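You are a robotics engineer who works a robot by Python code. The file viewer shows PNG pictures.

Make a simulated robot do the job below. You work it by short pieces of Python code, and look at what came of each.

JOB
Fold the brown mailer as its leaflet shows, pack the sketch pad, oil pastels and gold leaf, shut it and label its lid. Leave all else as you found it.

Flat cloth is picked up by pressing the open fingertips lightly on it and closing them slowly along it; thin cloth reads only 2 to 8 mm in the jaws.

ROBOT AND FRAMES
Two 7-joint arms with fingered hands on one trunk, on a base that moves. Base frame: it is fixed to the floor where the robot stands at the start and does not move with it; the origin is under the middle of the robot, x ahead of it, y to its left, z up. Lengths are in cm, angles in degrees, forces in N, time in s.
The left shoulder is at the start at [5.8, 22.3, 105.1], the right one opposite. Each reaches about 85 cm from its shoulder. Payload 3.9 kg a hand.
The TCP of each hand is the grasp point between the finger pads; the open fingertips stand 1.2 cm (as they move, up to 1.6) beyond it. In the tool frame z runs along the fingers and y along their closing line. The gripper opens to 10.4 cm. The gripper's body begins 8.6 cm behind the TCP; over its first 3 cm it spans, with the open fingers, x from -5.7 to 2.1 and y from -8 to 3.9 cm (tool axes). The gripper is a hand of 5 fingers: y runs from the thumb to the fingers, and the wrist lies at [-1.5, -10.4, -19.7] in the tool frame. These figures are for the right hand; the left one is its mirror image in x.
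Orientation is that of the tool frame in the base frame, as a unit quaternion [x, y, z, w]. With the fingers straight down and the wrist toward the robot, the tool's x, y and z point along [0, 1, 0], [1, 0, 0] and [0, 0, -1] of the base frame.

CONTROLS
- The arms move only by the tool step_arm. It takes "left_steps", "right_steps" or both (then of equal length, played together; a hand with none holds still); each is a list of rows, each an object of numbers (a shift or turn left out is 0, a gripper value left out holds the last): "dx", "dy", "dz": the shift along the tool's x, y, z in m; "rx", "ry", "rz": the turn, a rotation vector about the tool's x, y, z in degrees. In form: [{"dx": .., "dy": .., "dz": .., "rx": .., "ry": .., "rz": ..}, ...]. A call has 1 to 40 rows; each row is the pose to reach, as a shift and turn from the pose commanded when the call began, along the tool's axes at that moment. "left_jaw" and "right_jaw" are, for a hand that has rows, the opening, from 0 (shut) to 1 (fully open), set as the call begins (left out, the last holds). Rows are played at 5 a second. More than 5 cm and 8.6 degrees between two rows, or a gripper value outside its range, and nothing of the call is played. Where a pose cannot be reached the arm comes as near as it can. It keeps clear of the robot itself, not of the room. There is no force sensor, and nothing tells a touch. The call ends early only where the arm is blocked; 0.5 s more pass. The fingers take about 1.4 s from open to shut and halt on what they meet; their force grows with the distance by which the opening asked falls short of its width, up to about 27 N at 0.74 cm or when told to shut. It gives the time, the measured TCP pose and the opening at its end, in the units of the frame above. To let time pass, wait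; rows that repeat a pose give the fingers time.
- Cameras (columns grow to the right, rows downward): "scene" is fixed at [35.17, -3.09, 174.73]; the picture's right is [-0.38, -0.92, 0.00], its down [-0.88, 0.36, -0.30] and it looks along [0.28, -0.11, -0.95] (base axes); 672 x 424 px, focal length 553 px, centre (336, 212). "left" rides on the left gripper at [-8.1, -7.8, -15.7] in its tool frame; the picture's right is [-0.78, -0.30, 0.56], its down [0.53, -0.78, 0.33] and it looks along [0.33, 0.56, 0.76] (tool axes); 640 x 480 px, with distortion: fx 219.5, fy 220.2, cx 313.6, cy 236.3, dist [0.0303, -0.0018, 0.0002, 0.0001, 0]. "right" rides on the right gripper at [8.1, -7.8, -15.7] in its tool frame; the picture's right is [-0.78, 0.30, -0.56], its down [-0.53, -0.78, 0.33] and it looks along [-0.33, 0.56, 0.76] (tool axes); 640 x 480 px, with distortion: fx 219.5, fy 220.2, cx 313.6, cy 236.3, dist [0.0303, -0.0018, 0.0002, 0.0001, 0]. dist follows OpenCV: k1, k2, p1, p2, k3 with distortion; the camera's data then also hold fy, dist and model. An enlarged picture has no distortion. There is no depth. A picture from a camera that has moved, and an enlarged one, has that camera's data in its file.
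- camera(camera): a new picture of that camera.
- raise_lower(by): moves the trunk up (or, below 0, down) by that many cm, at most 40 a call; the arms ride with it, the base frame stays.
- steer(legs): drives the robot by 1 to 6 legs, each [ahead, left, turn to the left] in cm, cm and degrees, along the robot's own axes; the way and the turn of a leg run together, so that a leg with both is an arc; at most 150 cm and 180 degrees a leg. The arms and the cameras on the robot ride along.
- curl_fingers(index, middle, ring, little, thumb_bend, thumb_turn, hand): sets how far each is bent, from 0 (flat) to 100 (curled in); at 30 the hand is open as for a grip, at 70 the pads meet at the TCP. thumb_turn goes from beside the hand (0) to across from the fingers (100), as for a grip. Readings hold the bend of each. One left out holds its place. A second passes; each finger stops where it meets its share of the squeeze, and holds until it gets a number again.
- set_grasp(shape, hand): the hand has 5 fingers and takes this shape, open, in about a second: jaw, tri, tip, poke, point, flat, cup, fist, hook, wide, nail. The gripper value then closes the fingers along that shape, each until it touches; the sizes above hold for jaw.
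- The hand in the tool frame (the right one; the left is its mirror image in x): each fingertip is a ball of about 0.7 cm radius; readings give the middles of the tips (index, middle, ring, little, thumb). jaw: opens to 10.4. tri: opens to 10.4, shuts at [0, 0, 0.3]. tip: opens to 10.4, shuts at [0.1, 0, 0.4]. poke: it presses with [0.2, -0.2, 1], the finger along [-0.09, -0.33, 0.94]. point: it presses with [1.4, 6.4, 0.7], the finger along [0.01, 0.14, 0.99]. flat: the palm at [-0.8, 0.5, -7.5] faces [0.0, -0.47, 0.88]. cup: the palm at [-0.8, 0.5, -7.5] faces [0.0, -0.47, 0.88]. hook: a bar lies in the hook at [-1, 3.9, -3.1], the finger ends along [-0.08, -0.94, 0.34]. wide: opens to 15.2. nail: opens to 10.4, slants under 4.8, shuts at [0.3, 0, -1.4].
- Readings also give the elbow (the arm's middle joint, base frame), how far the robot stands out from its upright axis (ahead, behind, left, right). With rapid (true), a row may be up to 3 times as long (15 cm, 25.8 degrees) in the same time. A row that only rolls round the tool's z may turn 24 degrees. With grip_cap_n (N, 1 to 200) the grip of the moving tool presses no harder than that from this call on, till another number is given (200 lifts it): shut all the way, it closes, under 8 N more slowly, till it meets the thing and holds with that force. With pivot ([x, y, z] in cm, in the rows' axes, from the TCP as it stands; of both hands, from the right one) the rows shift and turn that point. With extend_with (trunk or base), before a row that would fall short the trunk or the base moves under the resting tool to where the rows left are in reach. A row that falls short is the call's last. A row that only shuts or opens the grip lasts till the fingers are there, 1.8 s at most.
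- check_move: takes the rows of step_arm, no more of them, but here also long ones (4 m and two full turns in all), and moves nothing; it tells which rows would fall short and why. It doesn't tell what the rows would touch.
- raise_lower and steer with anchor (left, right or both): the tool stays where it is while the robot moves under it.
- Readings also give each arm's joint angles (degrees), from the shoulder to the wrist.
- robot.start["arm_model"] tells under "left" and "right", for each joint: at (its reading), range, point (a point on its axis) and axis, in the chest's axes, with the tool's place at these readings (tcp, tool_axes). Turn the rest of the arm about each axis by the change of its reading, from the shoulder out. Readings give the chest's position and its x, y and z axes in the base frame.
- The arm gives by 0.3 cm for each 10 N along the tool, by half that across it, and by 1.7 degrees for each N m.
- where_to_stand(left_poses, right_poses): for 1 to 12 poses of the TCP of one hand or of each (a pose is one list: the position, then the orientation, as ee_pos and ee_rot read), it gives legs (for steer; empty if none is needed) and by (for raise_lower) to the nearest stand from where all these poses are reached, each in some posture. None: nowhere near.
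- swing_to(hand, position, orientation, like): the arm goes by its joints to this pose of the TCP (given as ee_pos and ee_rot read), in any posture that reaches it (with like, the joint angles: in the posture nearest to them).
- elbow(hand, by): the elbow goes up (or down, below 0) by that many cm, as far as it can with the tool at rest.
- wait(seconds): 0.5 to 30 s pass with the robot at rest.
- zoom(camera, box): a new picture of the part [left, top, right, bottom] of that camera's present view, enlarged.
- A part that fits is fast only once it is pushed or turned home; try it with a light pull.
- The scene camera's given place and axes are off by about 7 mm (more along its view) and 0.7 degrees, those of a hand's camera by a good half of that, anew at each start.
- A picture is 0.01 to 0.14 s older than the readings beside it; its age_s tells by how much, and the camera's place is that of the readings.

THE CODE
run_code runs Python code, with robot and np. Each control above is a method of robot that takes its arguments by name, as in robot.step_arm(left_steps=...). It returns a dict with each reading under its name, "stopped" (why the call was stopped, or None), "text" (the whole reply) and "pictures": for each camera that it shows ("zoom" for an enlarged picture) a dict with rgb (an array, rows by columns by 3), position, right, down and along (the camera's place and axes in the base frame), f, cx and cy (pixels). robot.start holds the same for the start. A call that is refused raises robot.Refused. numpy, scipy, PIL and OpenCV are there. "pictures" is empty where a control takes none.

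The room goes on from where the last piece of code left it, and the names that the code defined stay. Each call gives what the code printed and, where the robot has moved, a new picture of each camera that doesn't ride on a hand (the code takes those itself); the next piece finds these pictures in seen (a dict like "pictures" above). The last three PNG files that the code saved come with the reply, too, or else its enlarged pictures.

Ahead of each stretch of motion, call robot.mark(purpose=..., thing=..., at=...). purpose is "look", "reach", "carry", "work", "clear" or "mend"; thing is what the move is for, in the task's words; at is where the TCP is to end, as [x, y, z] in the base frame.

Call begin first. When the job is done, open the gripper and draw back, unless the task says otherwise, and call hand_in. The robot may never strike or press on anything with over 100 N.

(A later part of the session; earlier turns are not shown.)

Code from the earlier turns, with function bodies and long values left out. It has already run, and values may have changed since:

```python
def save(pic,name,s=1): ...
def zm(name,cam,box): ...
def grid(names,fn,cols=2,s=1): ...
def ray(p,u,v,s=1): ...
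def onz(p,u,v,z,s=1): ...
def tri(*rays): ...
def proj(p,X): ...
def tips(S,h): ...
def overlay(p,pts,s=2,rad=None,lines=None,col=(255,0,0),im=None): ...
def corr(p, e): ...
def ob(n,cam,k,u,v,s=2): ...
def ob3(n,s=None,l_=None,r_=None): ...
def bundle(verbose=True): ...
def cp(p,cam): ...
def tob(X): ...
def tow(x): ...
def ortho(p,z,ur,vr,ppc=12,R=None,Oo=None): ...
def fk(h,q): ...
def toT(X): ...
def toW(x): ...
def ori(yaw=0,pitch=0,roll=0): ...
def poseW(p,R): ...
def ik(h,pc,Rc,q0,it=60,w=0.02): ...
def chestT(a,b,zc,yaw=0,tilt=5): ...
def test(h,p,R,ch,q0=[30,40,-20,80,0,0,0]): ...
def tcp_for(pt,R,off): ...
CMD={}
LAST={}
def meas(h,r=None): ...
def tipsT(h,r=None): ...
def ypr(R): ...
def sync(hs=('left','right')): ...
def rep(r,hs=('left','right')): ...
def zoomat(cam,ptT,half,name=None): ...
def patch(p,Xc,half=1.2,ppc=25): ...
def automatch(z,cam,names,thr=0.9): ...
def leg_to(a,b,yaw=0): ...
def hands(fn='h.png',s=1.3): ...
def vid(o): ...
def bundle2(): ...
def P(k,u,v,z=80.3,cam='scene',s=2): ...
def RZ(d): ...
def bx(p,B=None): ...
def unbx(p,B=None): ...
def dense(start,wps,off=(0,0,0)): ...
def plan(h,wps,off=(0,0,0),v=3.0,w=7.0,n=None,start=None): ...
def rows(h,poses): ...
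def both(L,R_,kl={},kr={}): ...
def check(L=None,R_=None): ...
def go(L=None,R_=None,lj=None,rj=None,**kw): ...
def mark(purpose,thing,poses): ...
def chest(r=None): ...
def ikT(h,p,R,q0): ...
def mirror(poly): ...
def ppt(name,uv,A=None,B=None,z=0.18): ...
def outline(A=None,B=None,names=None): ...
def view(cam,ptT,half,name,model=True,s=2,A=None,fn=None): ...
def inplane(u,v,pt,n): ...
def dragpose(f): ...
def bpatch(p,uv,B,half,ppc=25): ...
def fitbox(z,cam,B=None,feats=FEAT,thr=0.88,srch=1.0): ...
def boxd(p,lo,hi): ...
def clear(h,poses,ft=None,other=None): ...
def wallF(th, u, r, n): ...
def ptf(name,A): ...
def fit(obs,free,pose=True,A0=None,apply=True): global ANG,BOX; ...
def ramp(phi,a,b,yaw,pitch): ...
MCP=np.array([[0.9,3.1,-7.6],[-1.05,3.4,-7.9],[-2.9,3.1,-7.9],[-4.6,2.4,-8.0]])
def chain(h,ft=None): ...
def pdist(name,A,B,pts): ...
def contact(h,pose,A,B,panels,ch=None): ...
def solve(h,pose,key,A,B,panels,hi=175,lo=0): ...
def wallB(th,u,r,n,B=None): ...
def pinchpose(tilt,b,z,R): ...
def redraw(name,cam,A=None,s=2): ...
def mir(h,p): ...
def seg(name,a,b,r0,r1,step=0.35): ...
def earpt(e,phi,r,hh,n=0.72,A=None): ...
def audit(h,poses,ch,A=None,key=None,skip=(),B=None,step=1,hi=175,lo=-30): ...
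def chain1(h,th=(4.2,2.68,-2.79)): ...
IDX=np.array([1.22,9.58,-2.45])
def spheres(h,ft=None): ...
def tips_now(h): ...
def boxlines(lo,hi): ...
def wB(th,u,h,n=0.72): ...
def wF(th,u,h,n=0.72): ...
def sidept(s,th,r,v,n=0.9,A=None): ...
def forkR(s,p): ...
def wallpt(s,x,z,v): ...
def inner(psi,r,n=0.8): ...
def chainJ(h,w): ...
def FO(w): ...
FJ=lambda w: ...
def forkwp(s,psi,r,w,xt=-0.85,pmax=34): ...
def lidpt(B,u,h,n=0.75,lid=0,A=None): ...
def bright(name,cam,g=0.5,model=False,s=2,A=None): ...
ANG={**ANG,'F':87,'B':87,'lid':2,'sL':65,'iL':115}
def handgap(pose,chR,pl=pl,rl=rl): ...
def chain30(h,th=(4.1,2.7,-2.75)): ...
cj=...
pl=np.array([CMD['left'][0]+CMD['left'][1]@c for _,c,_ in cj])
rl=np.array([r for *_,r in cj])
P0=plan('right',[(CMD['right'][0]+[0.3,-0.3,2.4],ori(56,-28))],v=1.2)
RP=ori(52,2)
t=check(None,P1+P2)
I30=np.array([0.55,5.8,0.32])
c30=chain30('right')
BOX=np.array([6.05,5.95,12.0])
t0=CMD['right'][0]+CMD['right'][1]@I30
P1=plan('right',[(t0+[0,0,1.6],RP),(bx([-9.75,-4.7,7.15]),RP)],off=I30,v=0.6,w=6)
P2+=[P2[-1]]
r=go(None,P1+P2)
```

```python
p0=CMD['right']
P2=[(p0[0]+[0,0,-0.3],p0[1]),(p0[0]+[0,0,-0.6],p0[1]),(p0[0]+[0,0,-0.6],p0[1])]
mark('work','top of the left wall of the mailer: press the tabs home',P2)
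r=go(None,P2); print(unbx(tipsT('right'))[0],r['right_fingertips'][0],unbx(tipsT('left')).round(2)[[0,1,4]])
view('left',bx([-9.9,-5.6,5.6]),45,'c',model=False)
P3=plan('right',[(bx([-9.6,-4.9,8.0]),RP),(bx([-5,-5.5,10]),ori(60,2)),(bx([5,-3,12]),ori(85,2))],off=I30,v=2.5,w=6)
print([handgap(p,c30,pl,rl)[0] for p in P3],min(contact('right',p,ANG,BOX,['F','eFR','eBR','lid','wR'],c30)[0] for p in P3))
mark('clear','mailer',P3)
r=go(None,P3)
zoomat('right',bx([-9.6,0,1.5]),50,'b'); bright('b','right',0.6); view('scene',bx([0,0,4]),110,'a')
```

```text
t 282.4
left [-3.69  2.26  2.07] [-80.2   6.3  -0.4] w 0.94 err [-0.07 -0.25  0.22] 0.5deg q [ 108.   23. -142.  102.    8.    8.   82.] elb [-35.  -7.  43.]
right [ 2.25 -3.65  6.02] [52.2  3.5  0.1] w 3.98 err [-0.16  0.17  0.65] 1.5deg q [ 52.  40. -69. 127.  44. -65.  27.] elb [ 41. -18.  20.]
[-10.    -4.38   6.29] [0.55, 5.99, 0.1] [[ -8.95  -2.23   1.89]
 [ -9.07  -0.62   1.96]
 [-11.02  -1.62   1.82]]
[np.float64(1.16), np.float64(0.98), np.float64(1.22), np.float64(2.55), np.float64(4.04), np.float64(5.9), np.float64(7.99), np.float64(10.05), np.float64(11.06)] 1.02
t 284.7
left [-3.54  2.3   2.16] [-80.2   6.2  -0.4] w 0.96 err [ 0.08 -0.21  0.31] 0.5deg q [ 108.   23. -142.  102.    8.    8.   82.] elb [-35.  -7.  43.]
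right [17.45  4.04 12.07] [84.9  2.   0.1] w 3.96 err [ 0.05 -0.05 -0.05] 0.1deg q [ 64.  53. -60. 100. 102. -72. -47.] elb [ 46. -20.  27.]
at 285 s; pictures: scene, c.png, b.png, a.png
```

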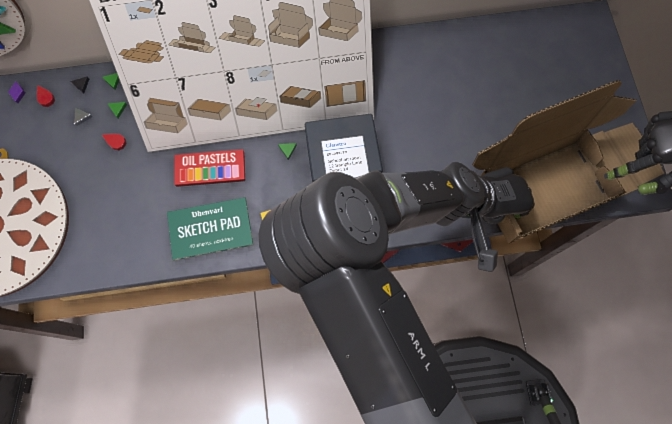

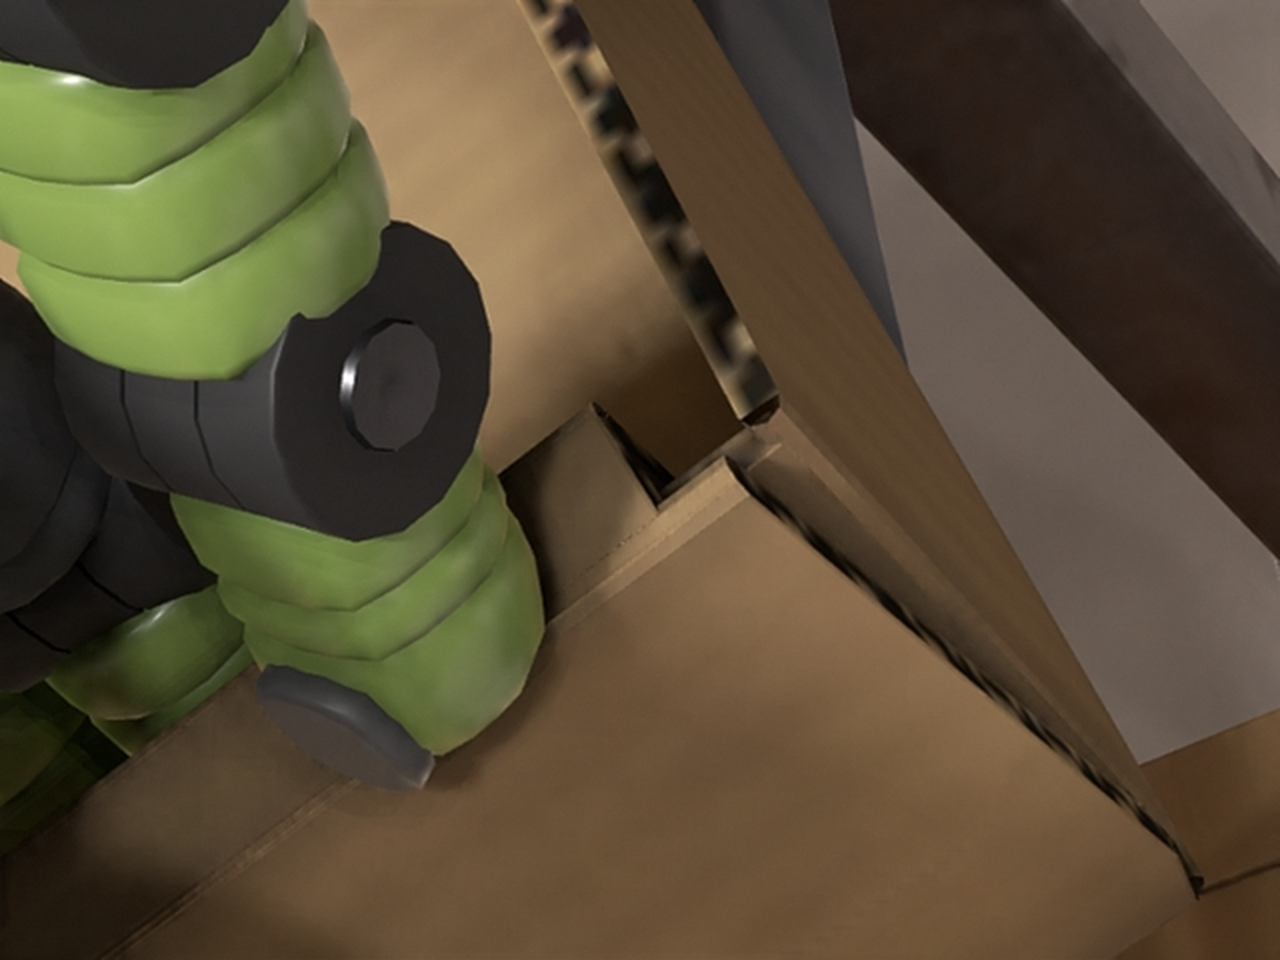

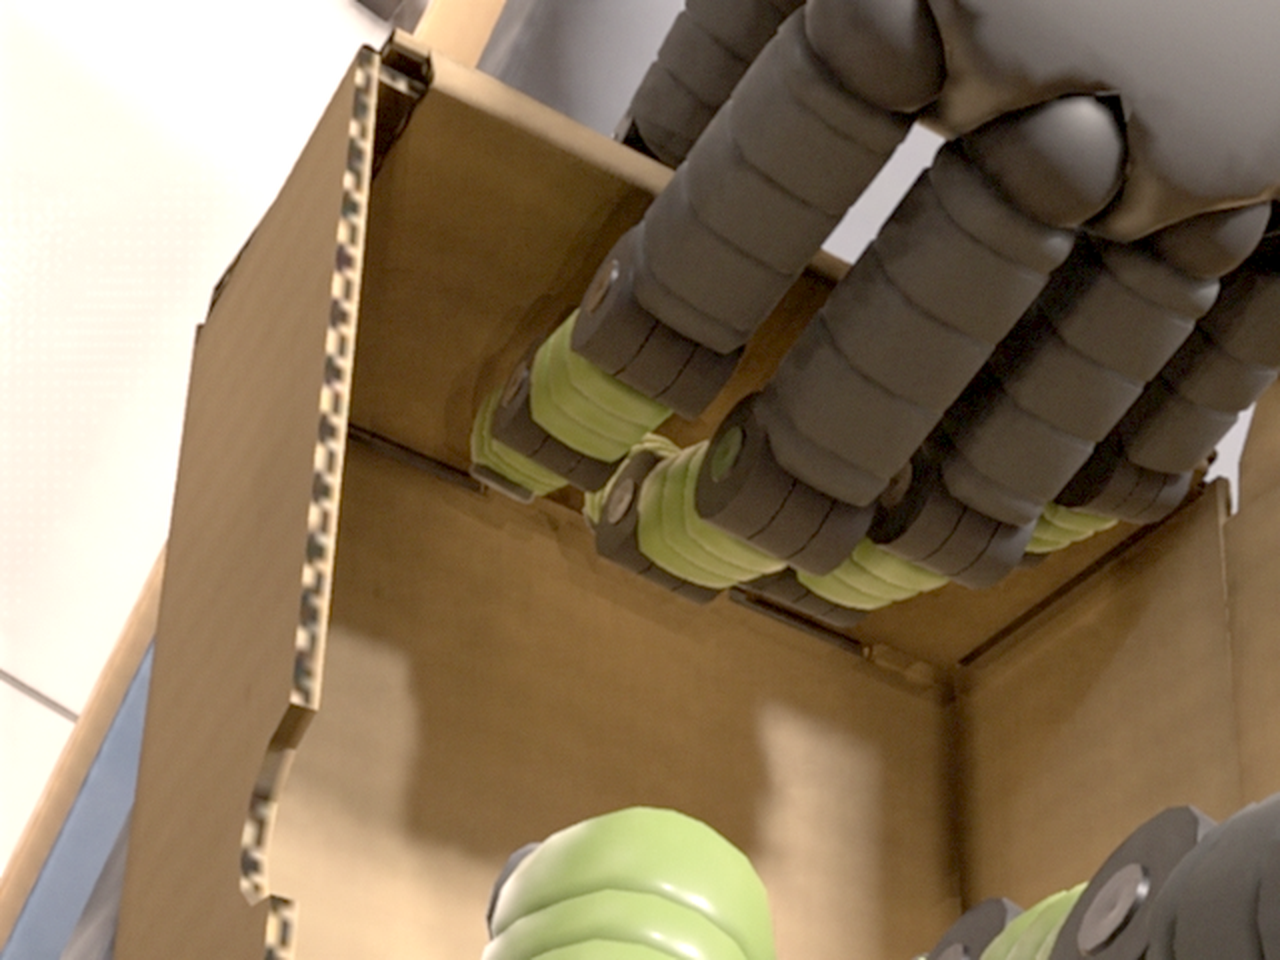

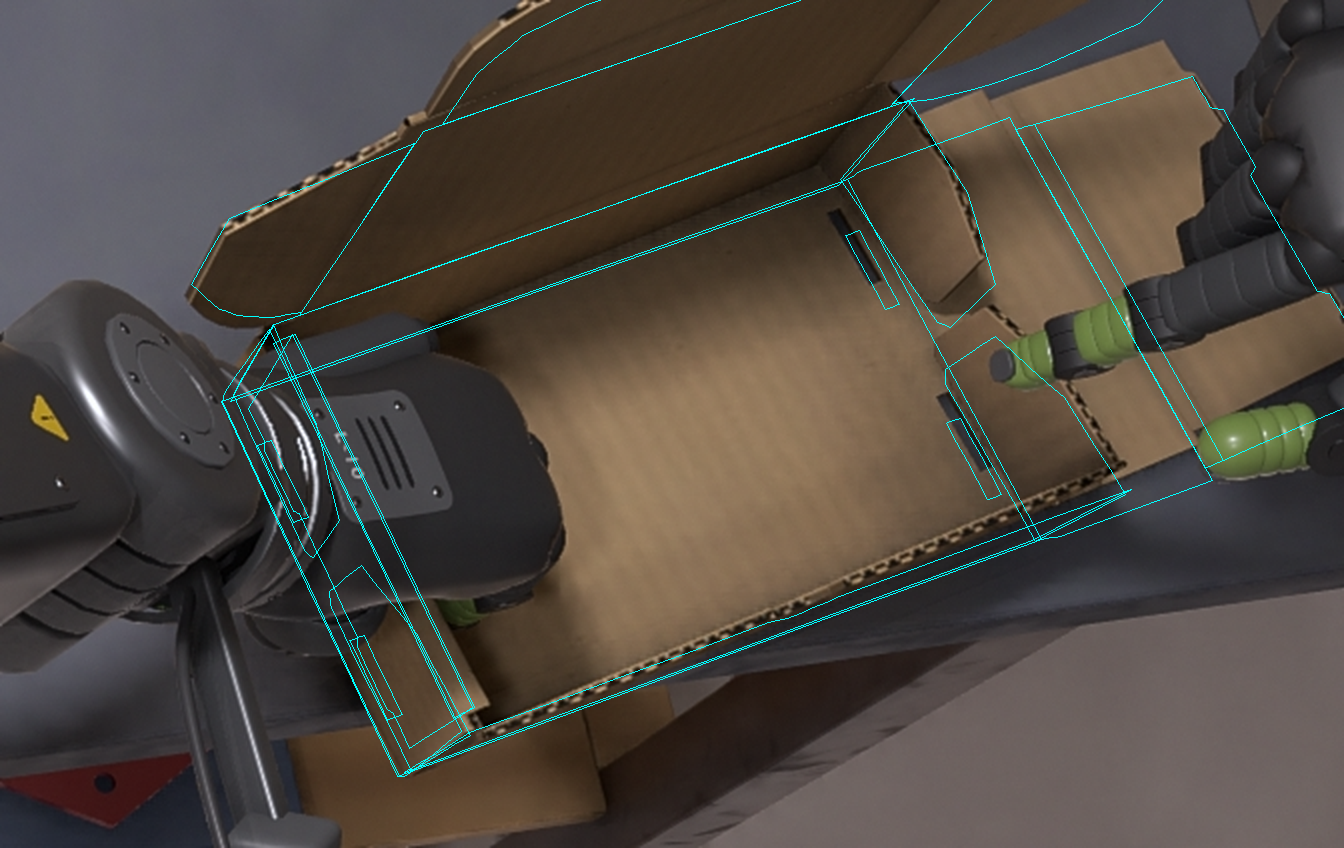

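```python
BOX=np.array([5.95,6.3,14.6])
zoomat('right',bx([-9.6,3.3,0.3]),16,'b'); bright('b','right',0.7)
zoomat('right',bx([-9.9,-5.8,5.4]),16,'c'); bright('c','right',0.8)
```

```text
at 285 s; pictures: b.png, c.png
```

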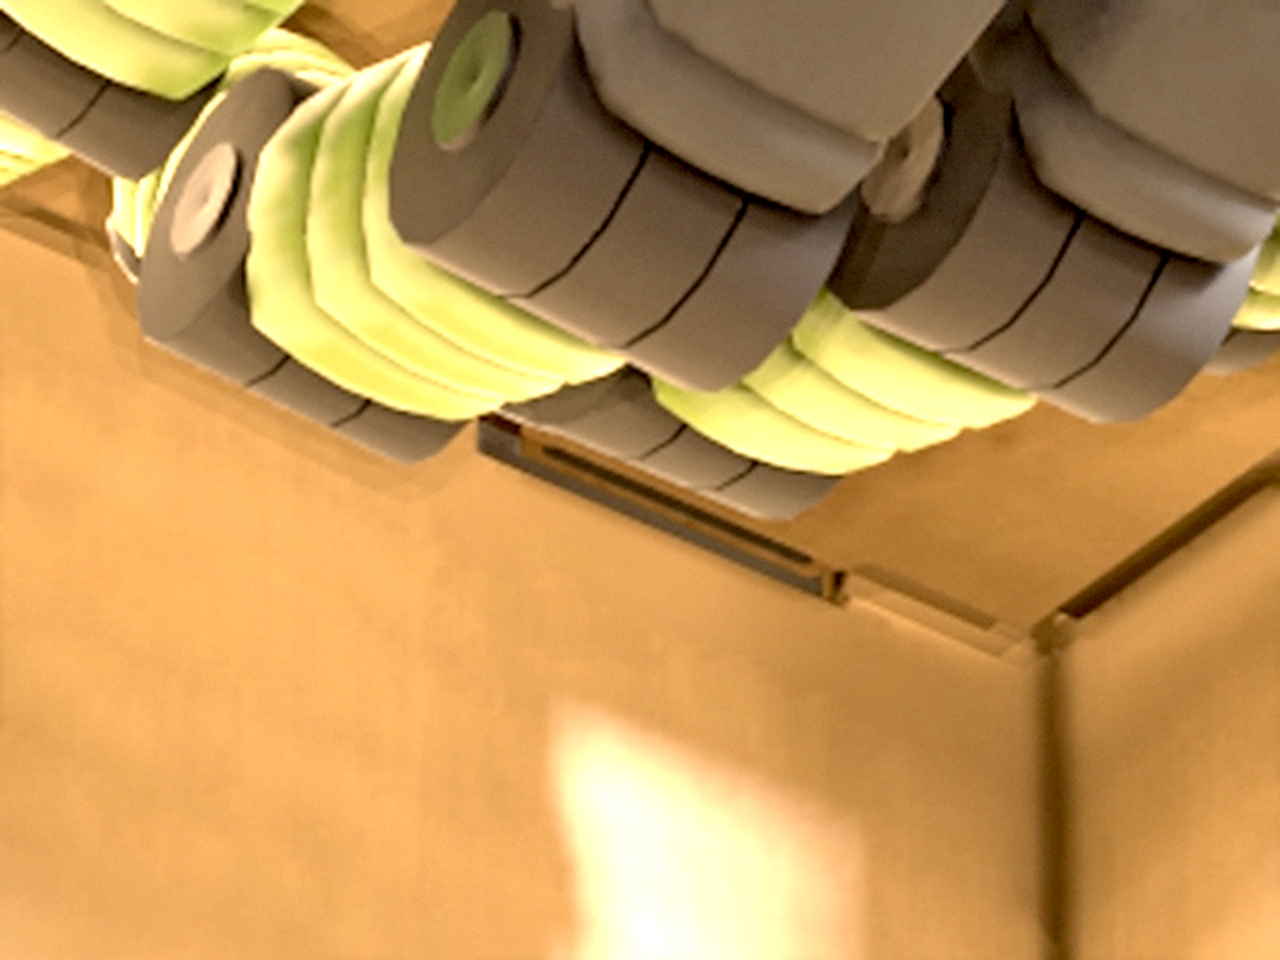

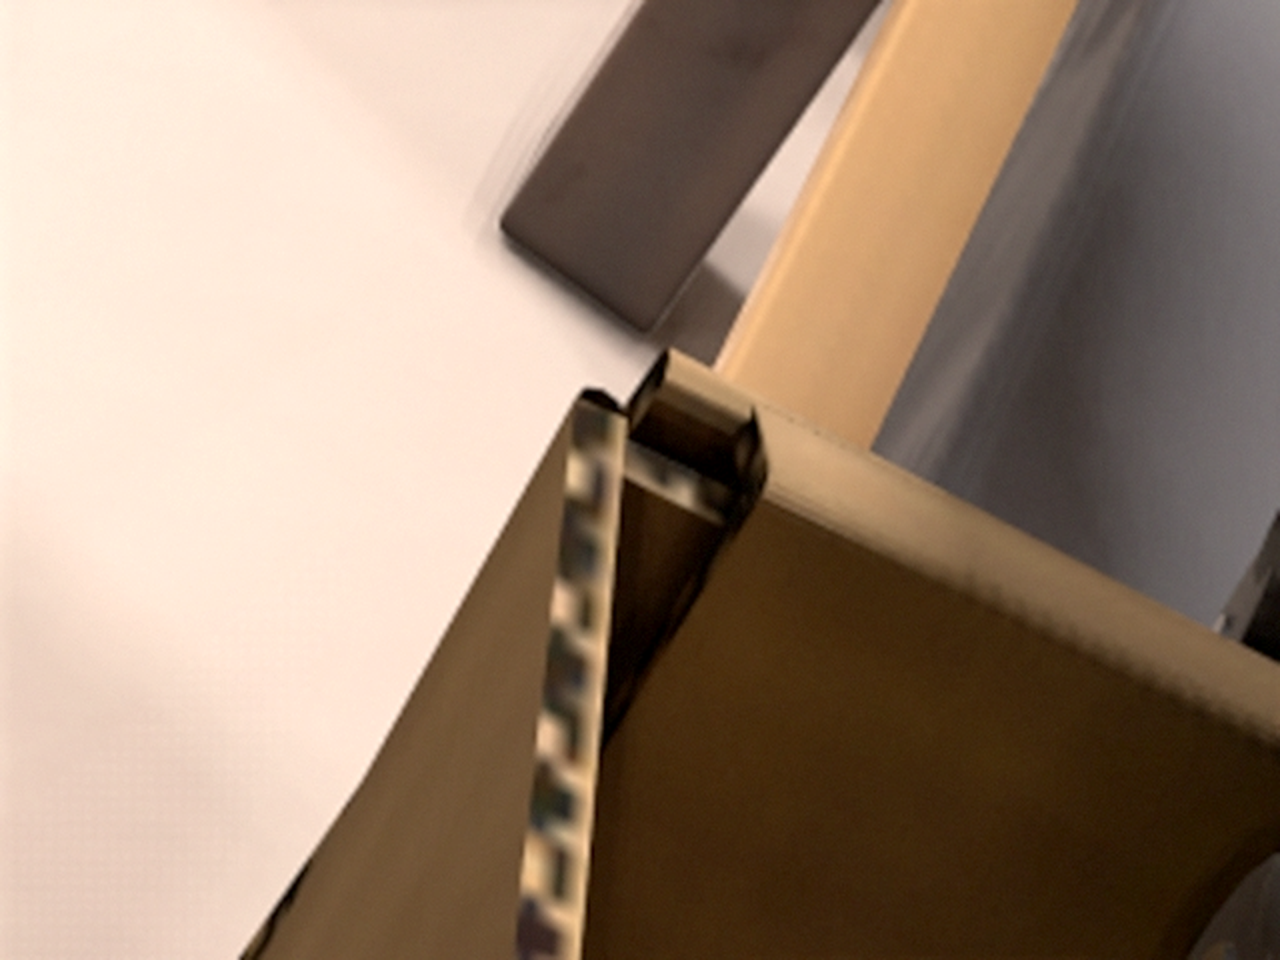

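```python
fitb=[('a','scene','floor',(9.46,4.46),828,213),('a','scene','floor',(9.46,-1.92),937,397),('a','scene','iR',(21.84,5.49),1163,40),('a','scene','F',(-10.1,-11.57),482,737,0.09),('a','scene','F',(10.1,-11.57),1124,464,0.09),('a','scene','floor',(-10.36,-6.08),403,775,0.09),('a','scene','oR',(15.93,6.2),981,91),('a','scene','wL',(-13.82,21.05),226,225,0.09),('a','scene','lid',(-9.28,23.35),409,117,0.09),('a','scene','eBR',(10.08,11.36),888,86,0.09)]
ANG={**ANG,'sL':85,'iL':95}
fit(fitb,['F','B','lid'])
qr=np.array(LAST['r']['right_joint angles']); ql=np.array(LAST['r']['left_joint angles'])
B0=BOX.copy()
for Bt in ([8.6,6.3,14],[8.7,6.3,7],[8.8,6.5,0],[9,6.5,-5]):
    BOX=np.array(Bt,float); out=[]
    for x,z,p in [(-11.2,5.7,30),(3.6,7,33),(0.9,2.3,5)]:
        R=forkR('R',p); q,e,el,wr=ikT('right',tcp_for(wallpt('R',x,z,-1.3),R,FO(4.2)),R,qr); out.append((q.round().astype(int).tolist(),np.round(e,2)))
    R=ori(90+Bt[2],18); q,e,el,wr=ikT('right',tcp_for(bx([21.2,-3,-1.5]),R,IDX),R,qr); out.append((q.round().astype(int).tolist(),np.round(e,2),wr.round()))
    print(Bt); [print('   ',o) for o in out]
BOX=B0
for dy in (0,-10,-20,-28):
    R=ori(-80.2+dy,6); q,e,el,wr=ikT('left',CMD['left'][0]+[2.3,2,0],R,ql); print(dy,q.round(),e,el.round())
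    q,e,el,wr=ikT('left',CMD['left'][0]+[2.3,2,0],R,np.array([56,50,-73,107,87,-50,-35])); print('   ',q.round(),e,el.round())
```

```text
{'F': 85.94, 'B': 89.93, 'lid': -2.97} [ 5.94  6.37 14.5 ] res [0.06 0.07 0.03 0.03 0.08 0.07 0.08 0.19 0.24 0.14]
[8.6, 6.3, 14]
    ([65, 36, -47, 27, 117, -109, -112], np.float64(0.09))
    ([56, 38, -54, 56, 130, -91, -98], np.float64(0.0))
    ([61, 42, -62, 70, 108, -82, -86], np.float64(0.0))
    ([59, 37, -46, 27, 104, -106, -121], np.float64(0.22), array([50., 12., 14.]))
[8.7, 6.3, 7]
    ([61, 41, -54, 31, 128, -105, -111], np.float64(0.0))
    ([51, 44, -52, 68, 132, -81, -93], np.float64(0.0))
    ([58, 47, -61, 78, 108, -76, -78], np.float64(0.0))
    ([55, 39, -44, 27, 107, -101, -120], np.float64(0.1), array([52.,  9., 11.]))
[8.8, 6.5, 0]
    ([50, 53, -50, 54, 135, -92, -103], np.float64(0.0))
    ([45, 50, -50, 77, 133, -71, -89], np.float64(0.0))
    ([55, 51, -60, 86, 107, -69, -71], np.float64(0.0))
    ([52, 44, -56, 29, 123, -93, -120], np.float64(0.0), array([54.,  6.,  9.]))
[9, 6.5, -5]
    ([43, 60, -48, 65, 139, -83, -101], np.float64(0.0))
    ([41, 53, -49, 84, 133, -64, -87], np.float64(0.0))
    ([53, 55, -60, 91, 105, -64, -65], np.float64(0.0))
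    ([43, 54, -54, 48, 129, -83, -113], np.float64(0.0), array([54.,  2.,  9.]))
0 [ 107.   18. -142.   95.   10.   10.   84.] 4.080528627567337e-05 [-32.  -7.  42.]
    [ 61.  32. -74.  95.  81. -50. -27.] 4.140793069276062e-06 [-39. -13.  21.]
-10 [ 106.   16. -142.   90.    6.   21.   80.] 0.00017579691935129738 [-31.  -6.  42.]
    [ 61.  30. -73.  90.  91. -55. -43.] 7.91966070083198e-06 [-38. -12.  21.]
-20 [ 105.   14. -142.   84.    3.   31.   77.] 0.0007859355413994316 [-30.  -6.  41.]
    [ 63.  27. -74.  84.  98. -61. -56.] 1.1839952619743066e-05 [-37. -11.  22.]
-28 [ 103.   13. -141.   79.    1.   39.   73.] 2.885748030401351e-05 [-29.  -6.  41.]
    [ 64.  25. -74.  79. 103. -67. -66.] 9.640017785025977e-05 [-35. -10.  22.]
at 285 s; pictures: none, as the robot has not moved
```

```python
Rn=ori(-108,6)
PL=plan('left',[(np.array([-4.6,6.0,2.2]),Rn)],v=0.6,w=3.2); PL+=[PL[-1]]
PR=plan('right',[(CMD['right'][0]+[7,-8,0],ori(60,6))],n=len(PL))
Bn=np.array([5.5,5.9,-9.0])
print([contact('right',p,ANG,BOX+(Bn-BOX)*k/(len(PL)-1),['lid','wR','tuck','F','eFR'],c30)[0] for k,p in enumerate(PR)])
t=check(PL,PR)
if 'every row' in t:
    mark('carry','mailer, turned so that its right panel overhangs',PL)
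    r=go(PL,PR); BOX=Bn
    view('scene',bx([2,0,3]),130,'a'); view('right',bx([0,0,2]),150,'b')
```

```text
[5.28, 5.49, 5.76, 5.87, 5.87, 5.88, 5.93, 6.13, 6.5, 7.03, 7.45]
11 rows: every row is in reach
left fingertips at the last pose, as now bent (base frame): [[52.3, -39.8, 82.1], [53.6, -40.7, 82.2], [55.2, -41.6, 82.5], [56.5, -42.1, 83.8], [53.8, -38.4, 82.1]]
right fingertips at the last pose, as now bent (base frame): [[40.3, -60.4, 92.6], [36.5, -66.5, 97.9], [37.3, -67.8, 98.4], [38.2, -68.9, 98.8], [35.5, -60.3, 95.1]]
t 288.3
left [-4.73  5.71  2.2 ] [-107.7    6.    -0.3] w 0.91 err [-0.13 -0.29 -0.  ] 0.4deg q [ 101.   20. -135.   78.  -11.   43.   79.] elb [-33.  -6.  39.]
right [24.44 -3.93 12.18] [60.2  6.  -0.3] w 4.06 err [ 0.04 -0.02  0.06] 0.3deg q [ 51.  83. -56. 124. 101. -47. -29.] elb [ 53. -34.  33.]
at 288 s; pictures: scene, a.png, b.png
```

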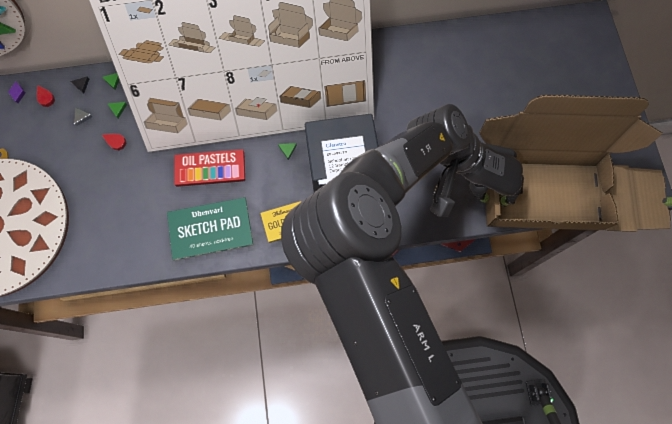

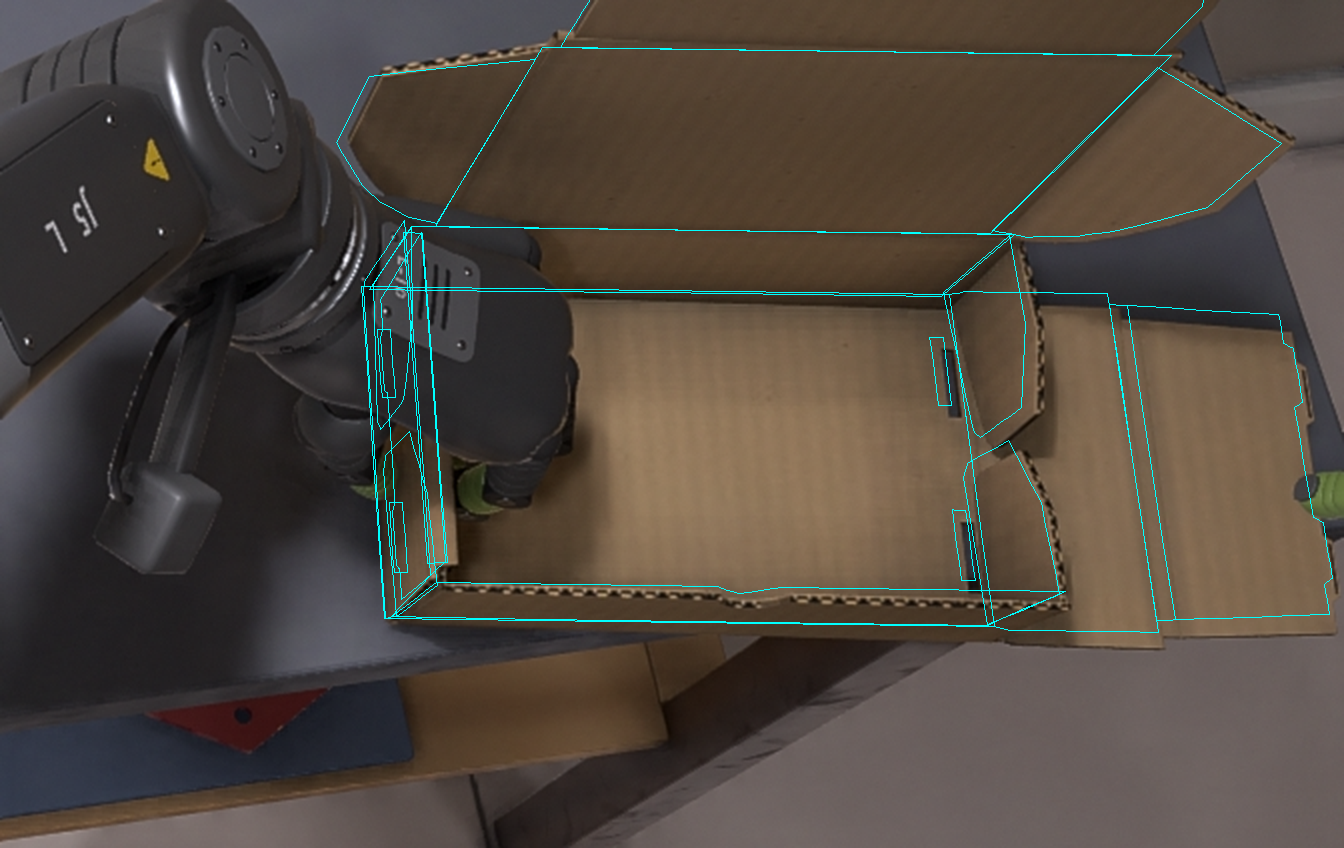

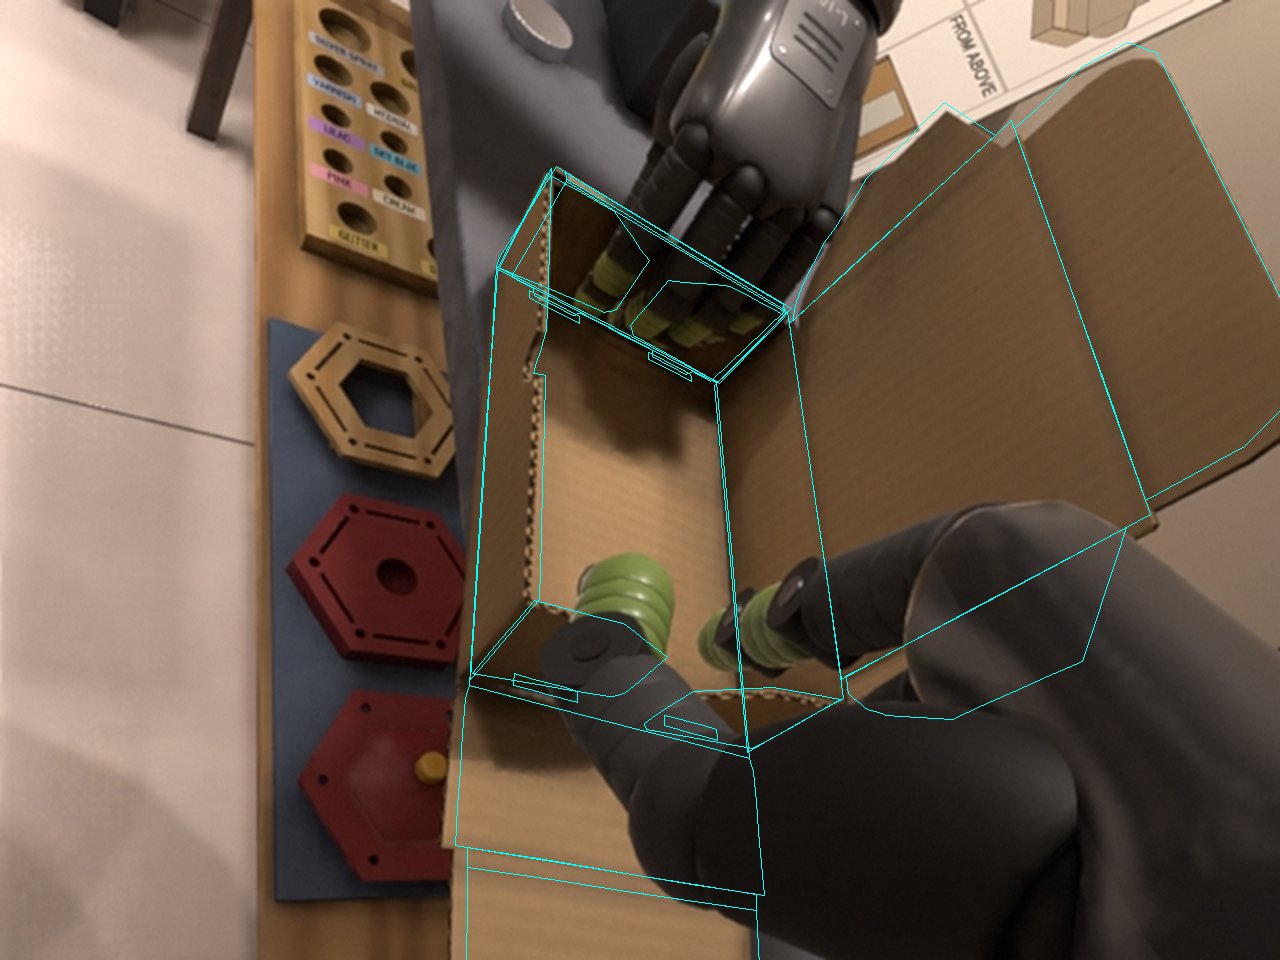

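```python
BOX=np.array([5.8,5.6,-10.0])
PL=plan('left',[(CMD['left'][0]+[0,0,0.6],ori(-104,6))],n=3)
mark('clear','left wall of the mailer',PL)
r=go(PL,lj=3.6/10.4); print(unbx(tipsT('left')).round(2))
view('scene',bx([2,0,3]),130,'a'); zoomat('right',bx([-9.6,0,2.5]),42,'b'); bright('b','right',0.6); view('left',bx([-9.9,-4.6,4]),80,'c')
```

```text
t 289.4
left [-4.64  5.8   2.74] [-104.1    6.4   -0.4] w 4.13 err [-0.04 -0.2  -0.06] 0.5deg q [  99.   23. -131.   80.  -17.   41.   85.] elb [-35.  -7.  39.]
right [24.4  -3.97 12.1 ] [60.2  6.  -0.1] w 3.8 err [-0.   -0.07 -0.02] 0.2deg q [ 50.  83. -57. 124. 100. -46. -30.] elb [ 53. -33.  33.]
[[ -7.37  -2.35   2.81]
 [ -7.46  -0.74   2.64]
 [ -7.71   0.99   3.  ]
 [ -7.53   2.37   4.18]
 [-13.1   -1.4    2.21]]
at 290 s; pictures: scene, a.png, b.png, c.png
```

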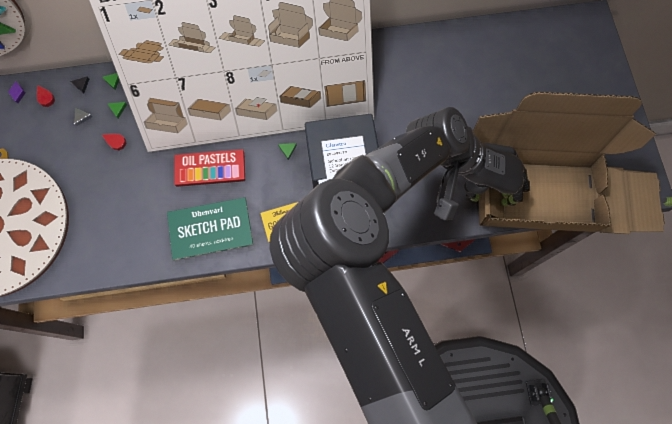

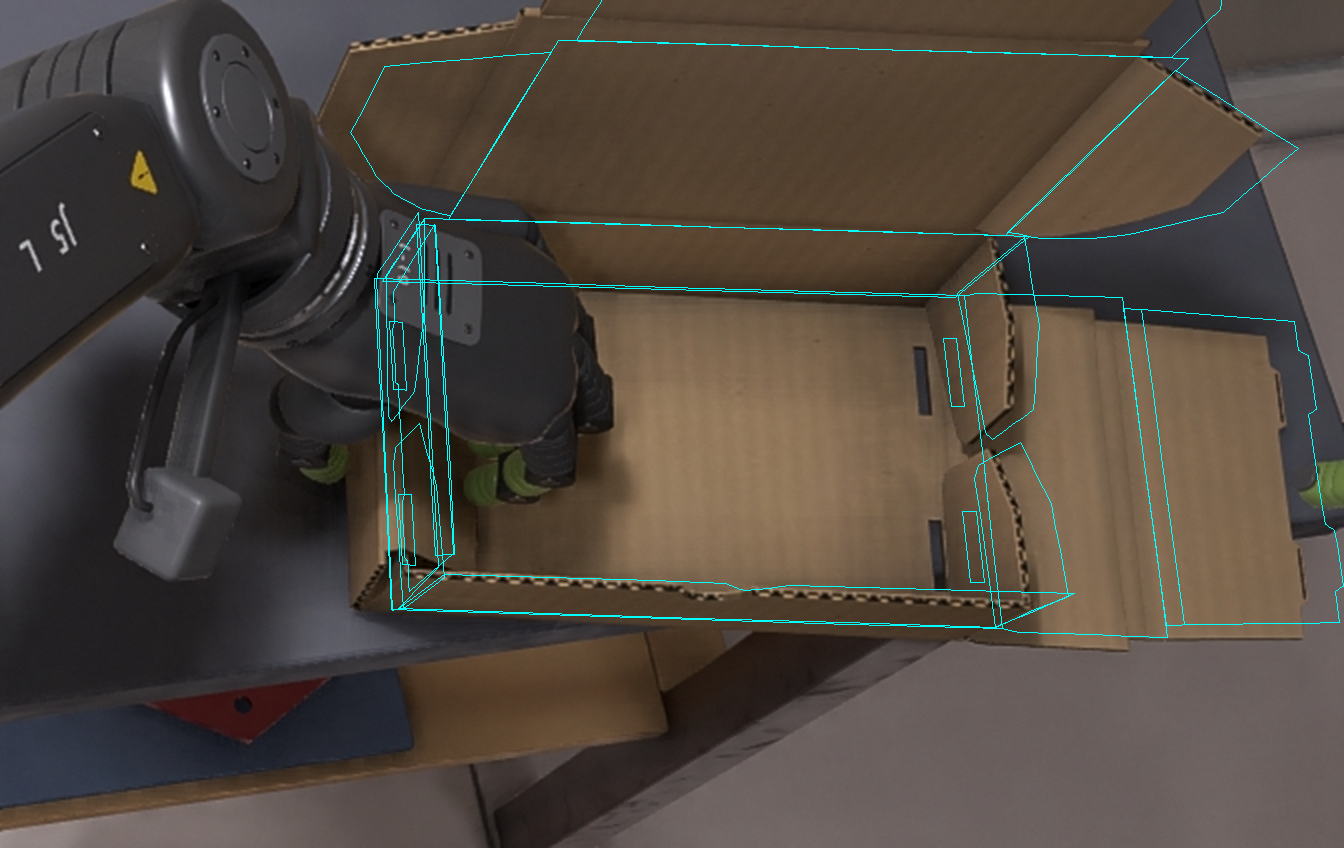

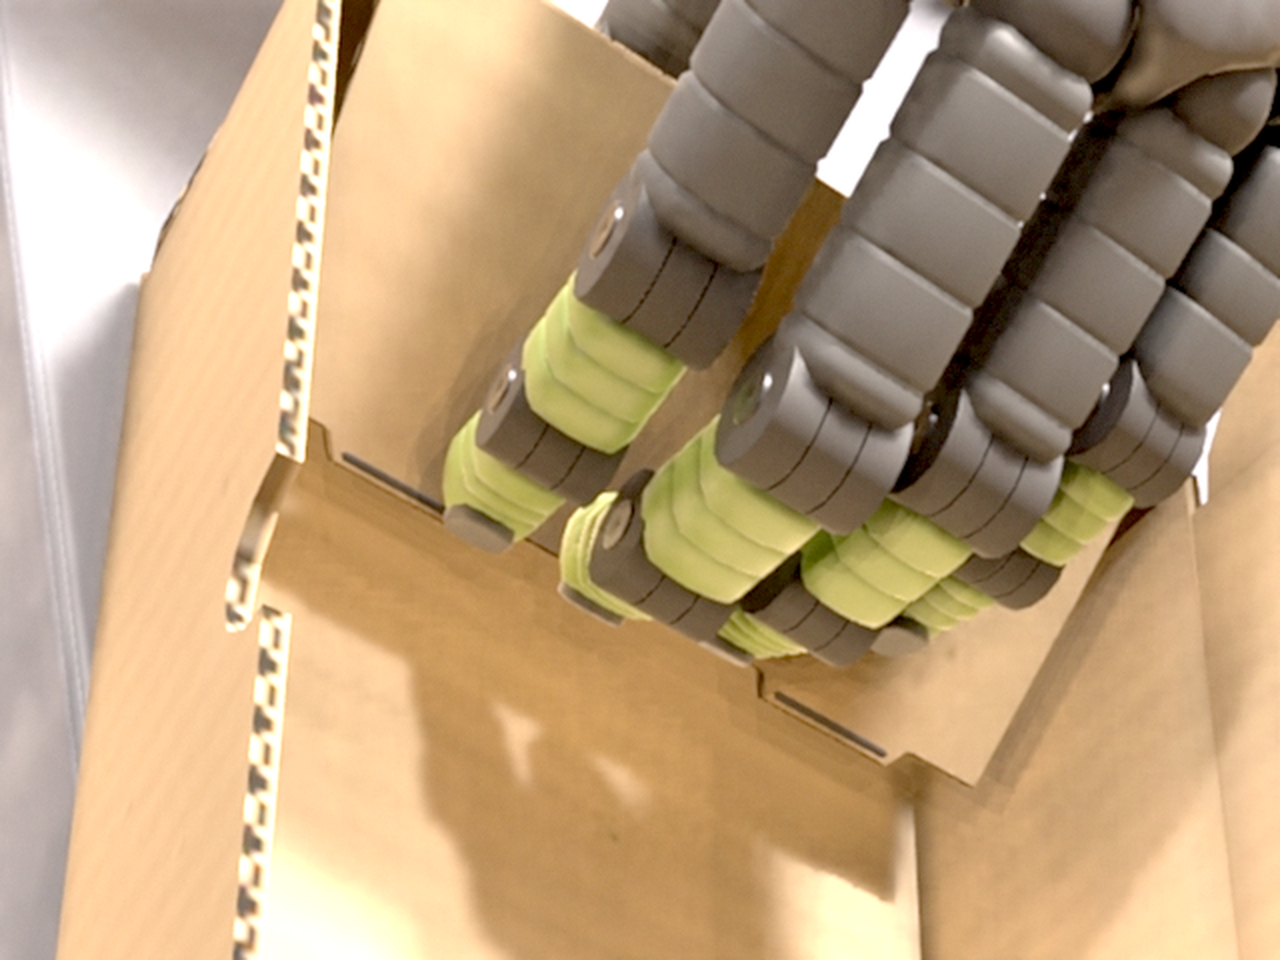

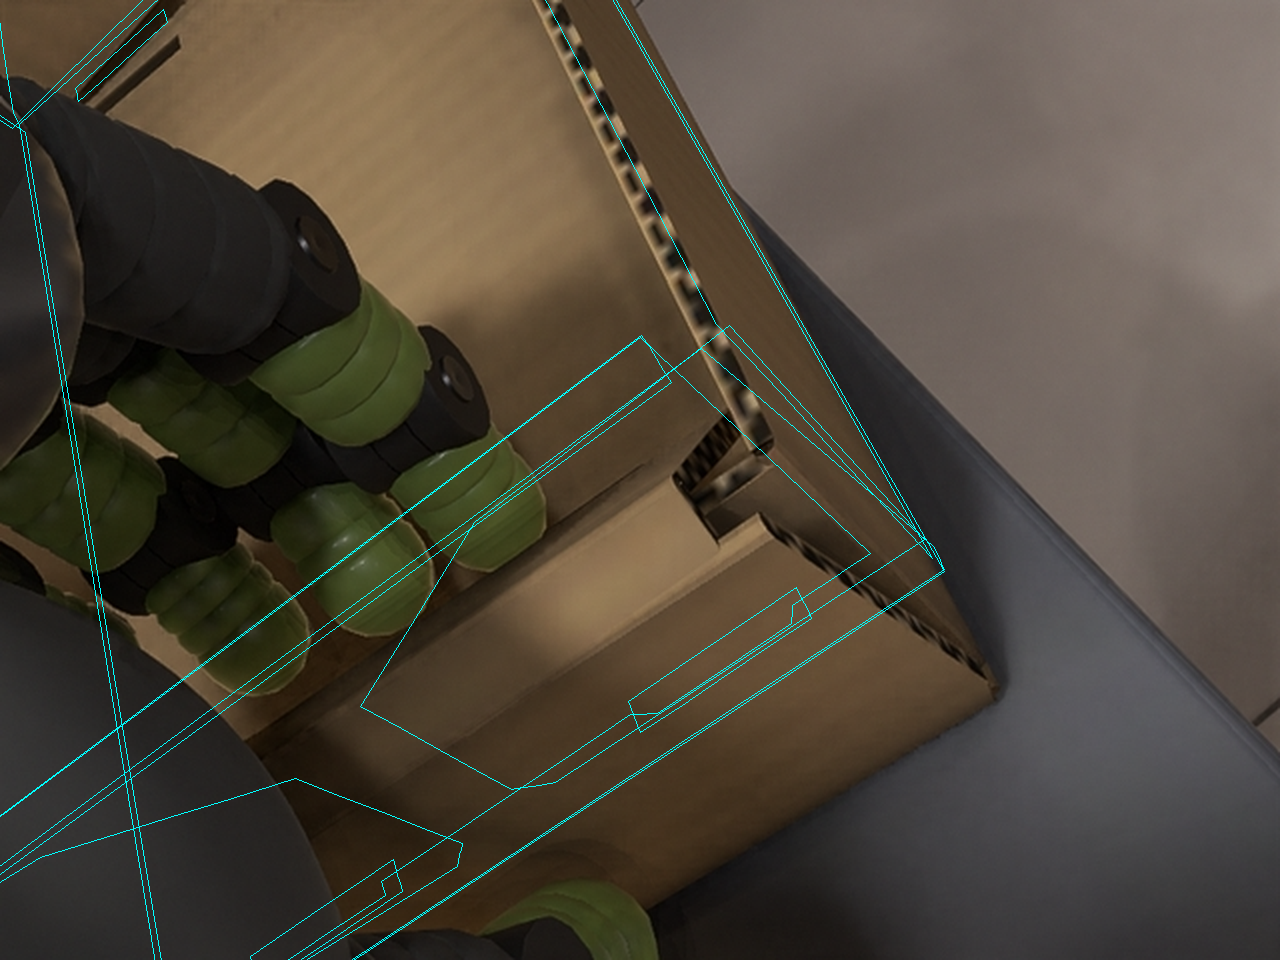

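```python
obs=[('a','scene','floor',(9.46,4.46),914,347),('a','scene','floor',(9.92,1.92),932,415),('a','scene','floor',(9.46,-1.92),929,521),('a','scene','iR',(21.84,5.49),1266,337),('a','scene','iR',(21.84,-5.49),1303,638),('a','scene','floor',(-10.36,-6.08),355,609,0.09),
('a','scene','F',(-10.1,-11.57),408,572,0.09),('a','scene','F',(10.1,-11.57),1030,604,0.09),('a','scene','eBR',(10.08,11.36),993,236,0.09),('a','scene','lid',(9.28,23.35),1146,41,0.09),('a','scene','lid',(-9.28,23.35),520,12,0.09),
('c','left','oL',(-15.93,-6.2),765,517,0.0),('c','left','floor',(-10.36,-6.08),998,692,0.0),('c','left','F',(-10.1,-11.57),765,447,0.09),('c','left','sL',(-16.55,-5.75),673,478,0.0),('b','right','iL',(-21.84,5.49),977,785,0.0)]
ANG={**ANG,'oL':83,'sL':65,'iL':80}
fit(obs,['F','B','lid','oL','sL','iL']); print(unbx(tipsT('left')).round(2),unbx(CMD['left'][0]))
```

```text
{'F': 86.59, 'B': 85.97, 'lid': -0.96, 'oL': 86.28, 'sL': 54.89, 'iL': 88.83} [  4.58   5.69 -11.3 ] res [0.06 0.02 0.08 0.03 0.02 0.16 0.21 0.09 0.06 0.12 0.05 0.05 0.14 0.08 0.04 0.01]
[[ -6.11  -2.37   2.81]
 [ -6.23  -0.76   2.64]
 [ -6.52   0.97   3.  ]
 [ -6.37   2.35   4.18]
 [-11.85  -1.55   2.21]] [-9.07 -1.49  2.8 ]
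at 290 s; pictures: none, as the robot has not moved
```

```python
by=BOX[2]; RP=ori(43+by,2); VT=-1.3
wl=[(wallpt('L',0.55,2.65,VT),forkR('L',6)),(wallpt('L',0.33,2.25,VT),forkR('L',6))]
wr=[(bx([2,-7.5,11.5]),ori(50+by,4)),(bx([-7.5,-6.2,9.2]),RP),(bx([-9.6,-4.8,7.9]),RP)]
PR=plan('right',wr,off=I30,v=2.2,w=6); PL=plan('left',wl,n=8); PL+=[PL[-1]]*(len(PR)-8)
cj=chainJ('left',0.7)+[('w',np.array([1.5,-10.4,-19.7]),5.2),('w0',np.array([1.5,-6,-14.2]),3.8),('back',np.array([0,0.5,-10.5]),2.4),('back2',np.array([0,-2.5,-12.5]),2.6),('stalk',np.array([-4,-8,-16]),1.3)]
pl=np.array([PL[-1][0]+PL[-1][1]@c for _,c,_ in cj]); rl=np.array([r for *_,r in cj])
print([handgap(p,c30,pl,rl)[0] for p in PR],min(contact('right',p,ANG,BOX,['F','eFR','sL'],c30)[0] for p in PR))
t=check(PL,PR)
if 'every row' in t:
    mark('mend','left inner wall of the mailer: close it again',PL)
    r=go(PL,PR,lj=0,grip_cap_n=7); print(unbx(tipsT('right'))[0],r['right_fingertips'][0],unbx(tipsT('left')).round(2)[[0,1,4]],r['right_bend'])
    ANG={**ANG,'oL':90,'sL':68,'iL':112}
    view('left',bx([-9.9,-5.6,5.6]),55,'c'); view('scene',bx([-2,0,4]),100,'a')
```

```text
[np.float64(20.29), np.float64(18.44), np.float64(16.61), np.float64(14.76), np.float64(13.02), np.float64(11.29), np.float64(9.71), np.float64(7.91), np.float64(6.09), np.float64(4.42), np.float64(3.03), np.float64(2.16), np.float64(1.43), np.float64(0.88)] 1.12
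14 rows: every row is in reach
left fingertips at the last pose, as now bent (base frame): [[52.4, -40.4, 82.3], [53.9, -41.2, 82.3], [55.4, -41.9, 82.7], [56.7, -42.5, 83.9], [55.2, -36.0, 81.8]]
right fingertips at the last pose, as now bent (base frame): [[50.7, -37.4, 88.1], [44.9, -40.8, 93.8], [45.0, -42.4, 94.4], [45.3, -43.7, 94.8], [46.7, -34.9, 91.1]]
t 294.3
left [-5.73  6.2   2.3 ] [-101.4    6.2   -0.3] w 1.42 err [-0.22 -0.18  0.05] 0.4deg q [ 100.   24. -132.   81.  -17.   39.   86.] elb [-35.  -7.  39.]
right [-2.4  -1.76  7.9 ] [31.9  2.1  0.1] w 4.03 err [-0.15  0.03 -0.12] 0.2deg q [ 56.  26. -71. 124.  31. -85.  52.] elb [ 34. -14.  19.]
[-9.72 -4.87  7.83] [0.56, 5.73, 0.28] [[ -9.11  -2.01   2.18]
 [ -9.09  -0.48   2.11]
 [-11.27  -1.54   1.94]] [31.0, 100.0, 100.0, 100.0, 93.0, 61.0]
at 294 s; pictures: scene, c.png, a.png
```

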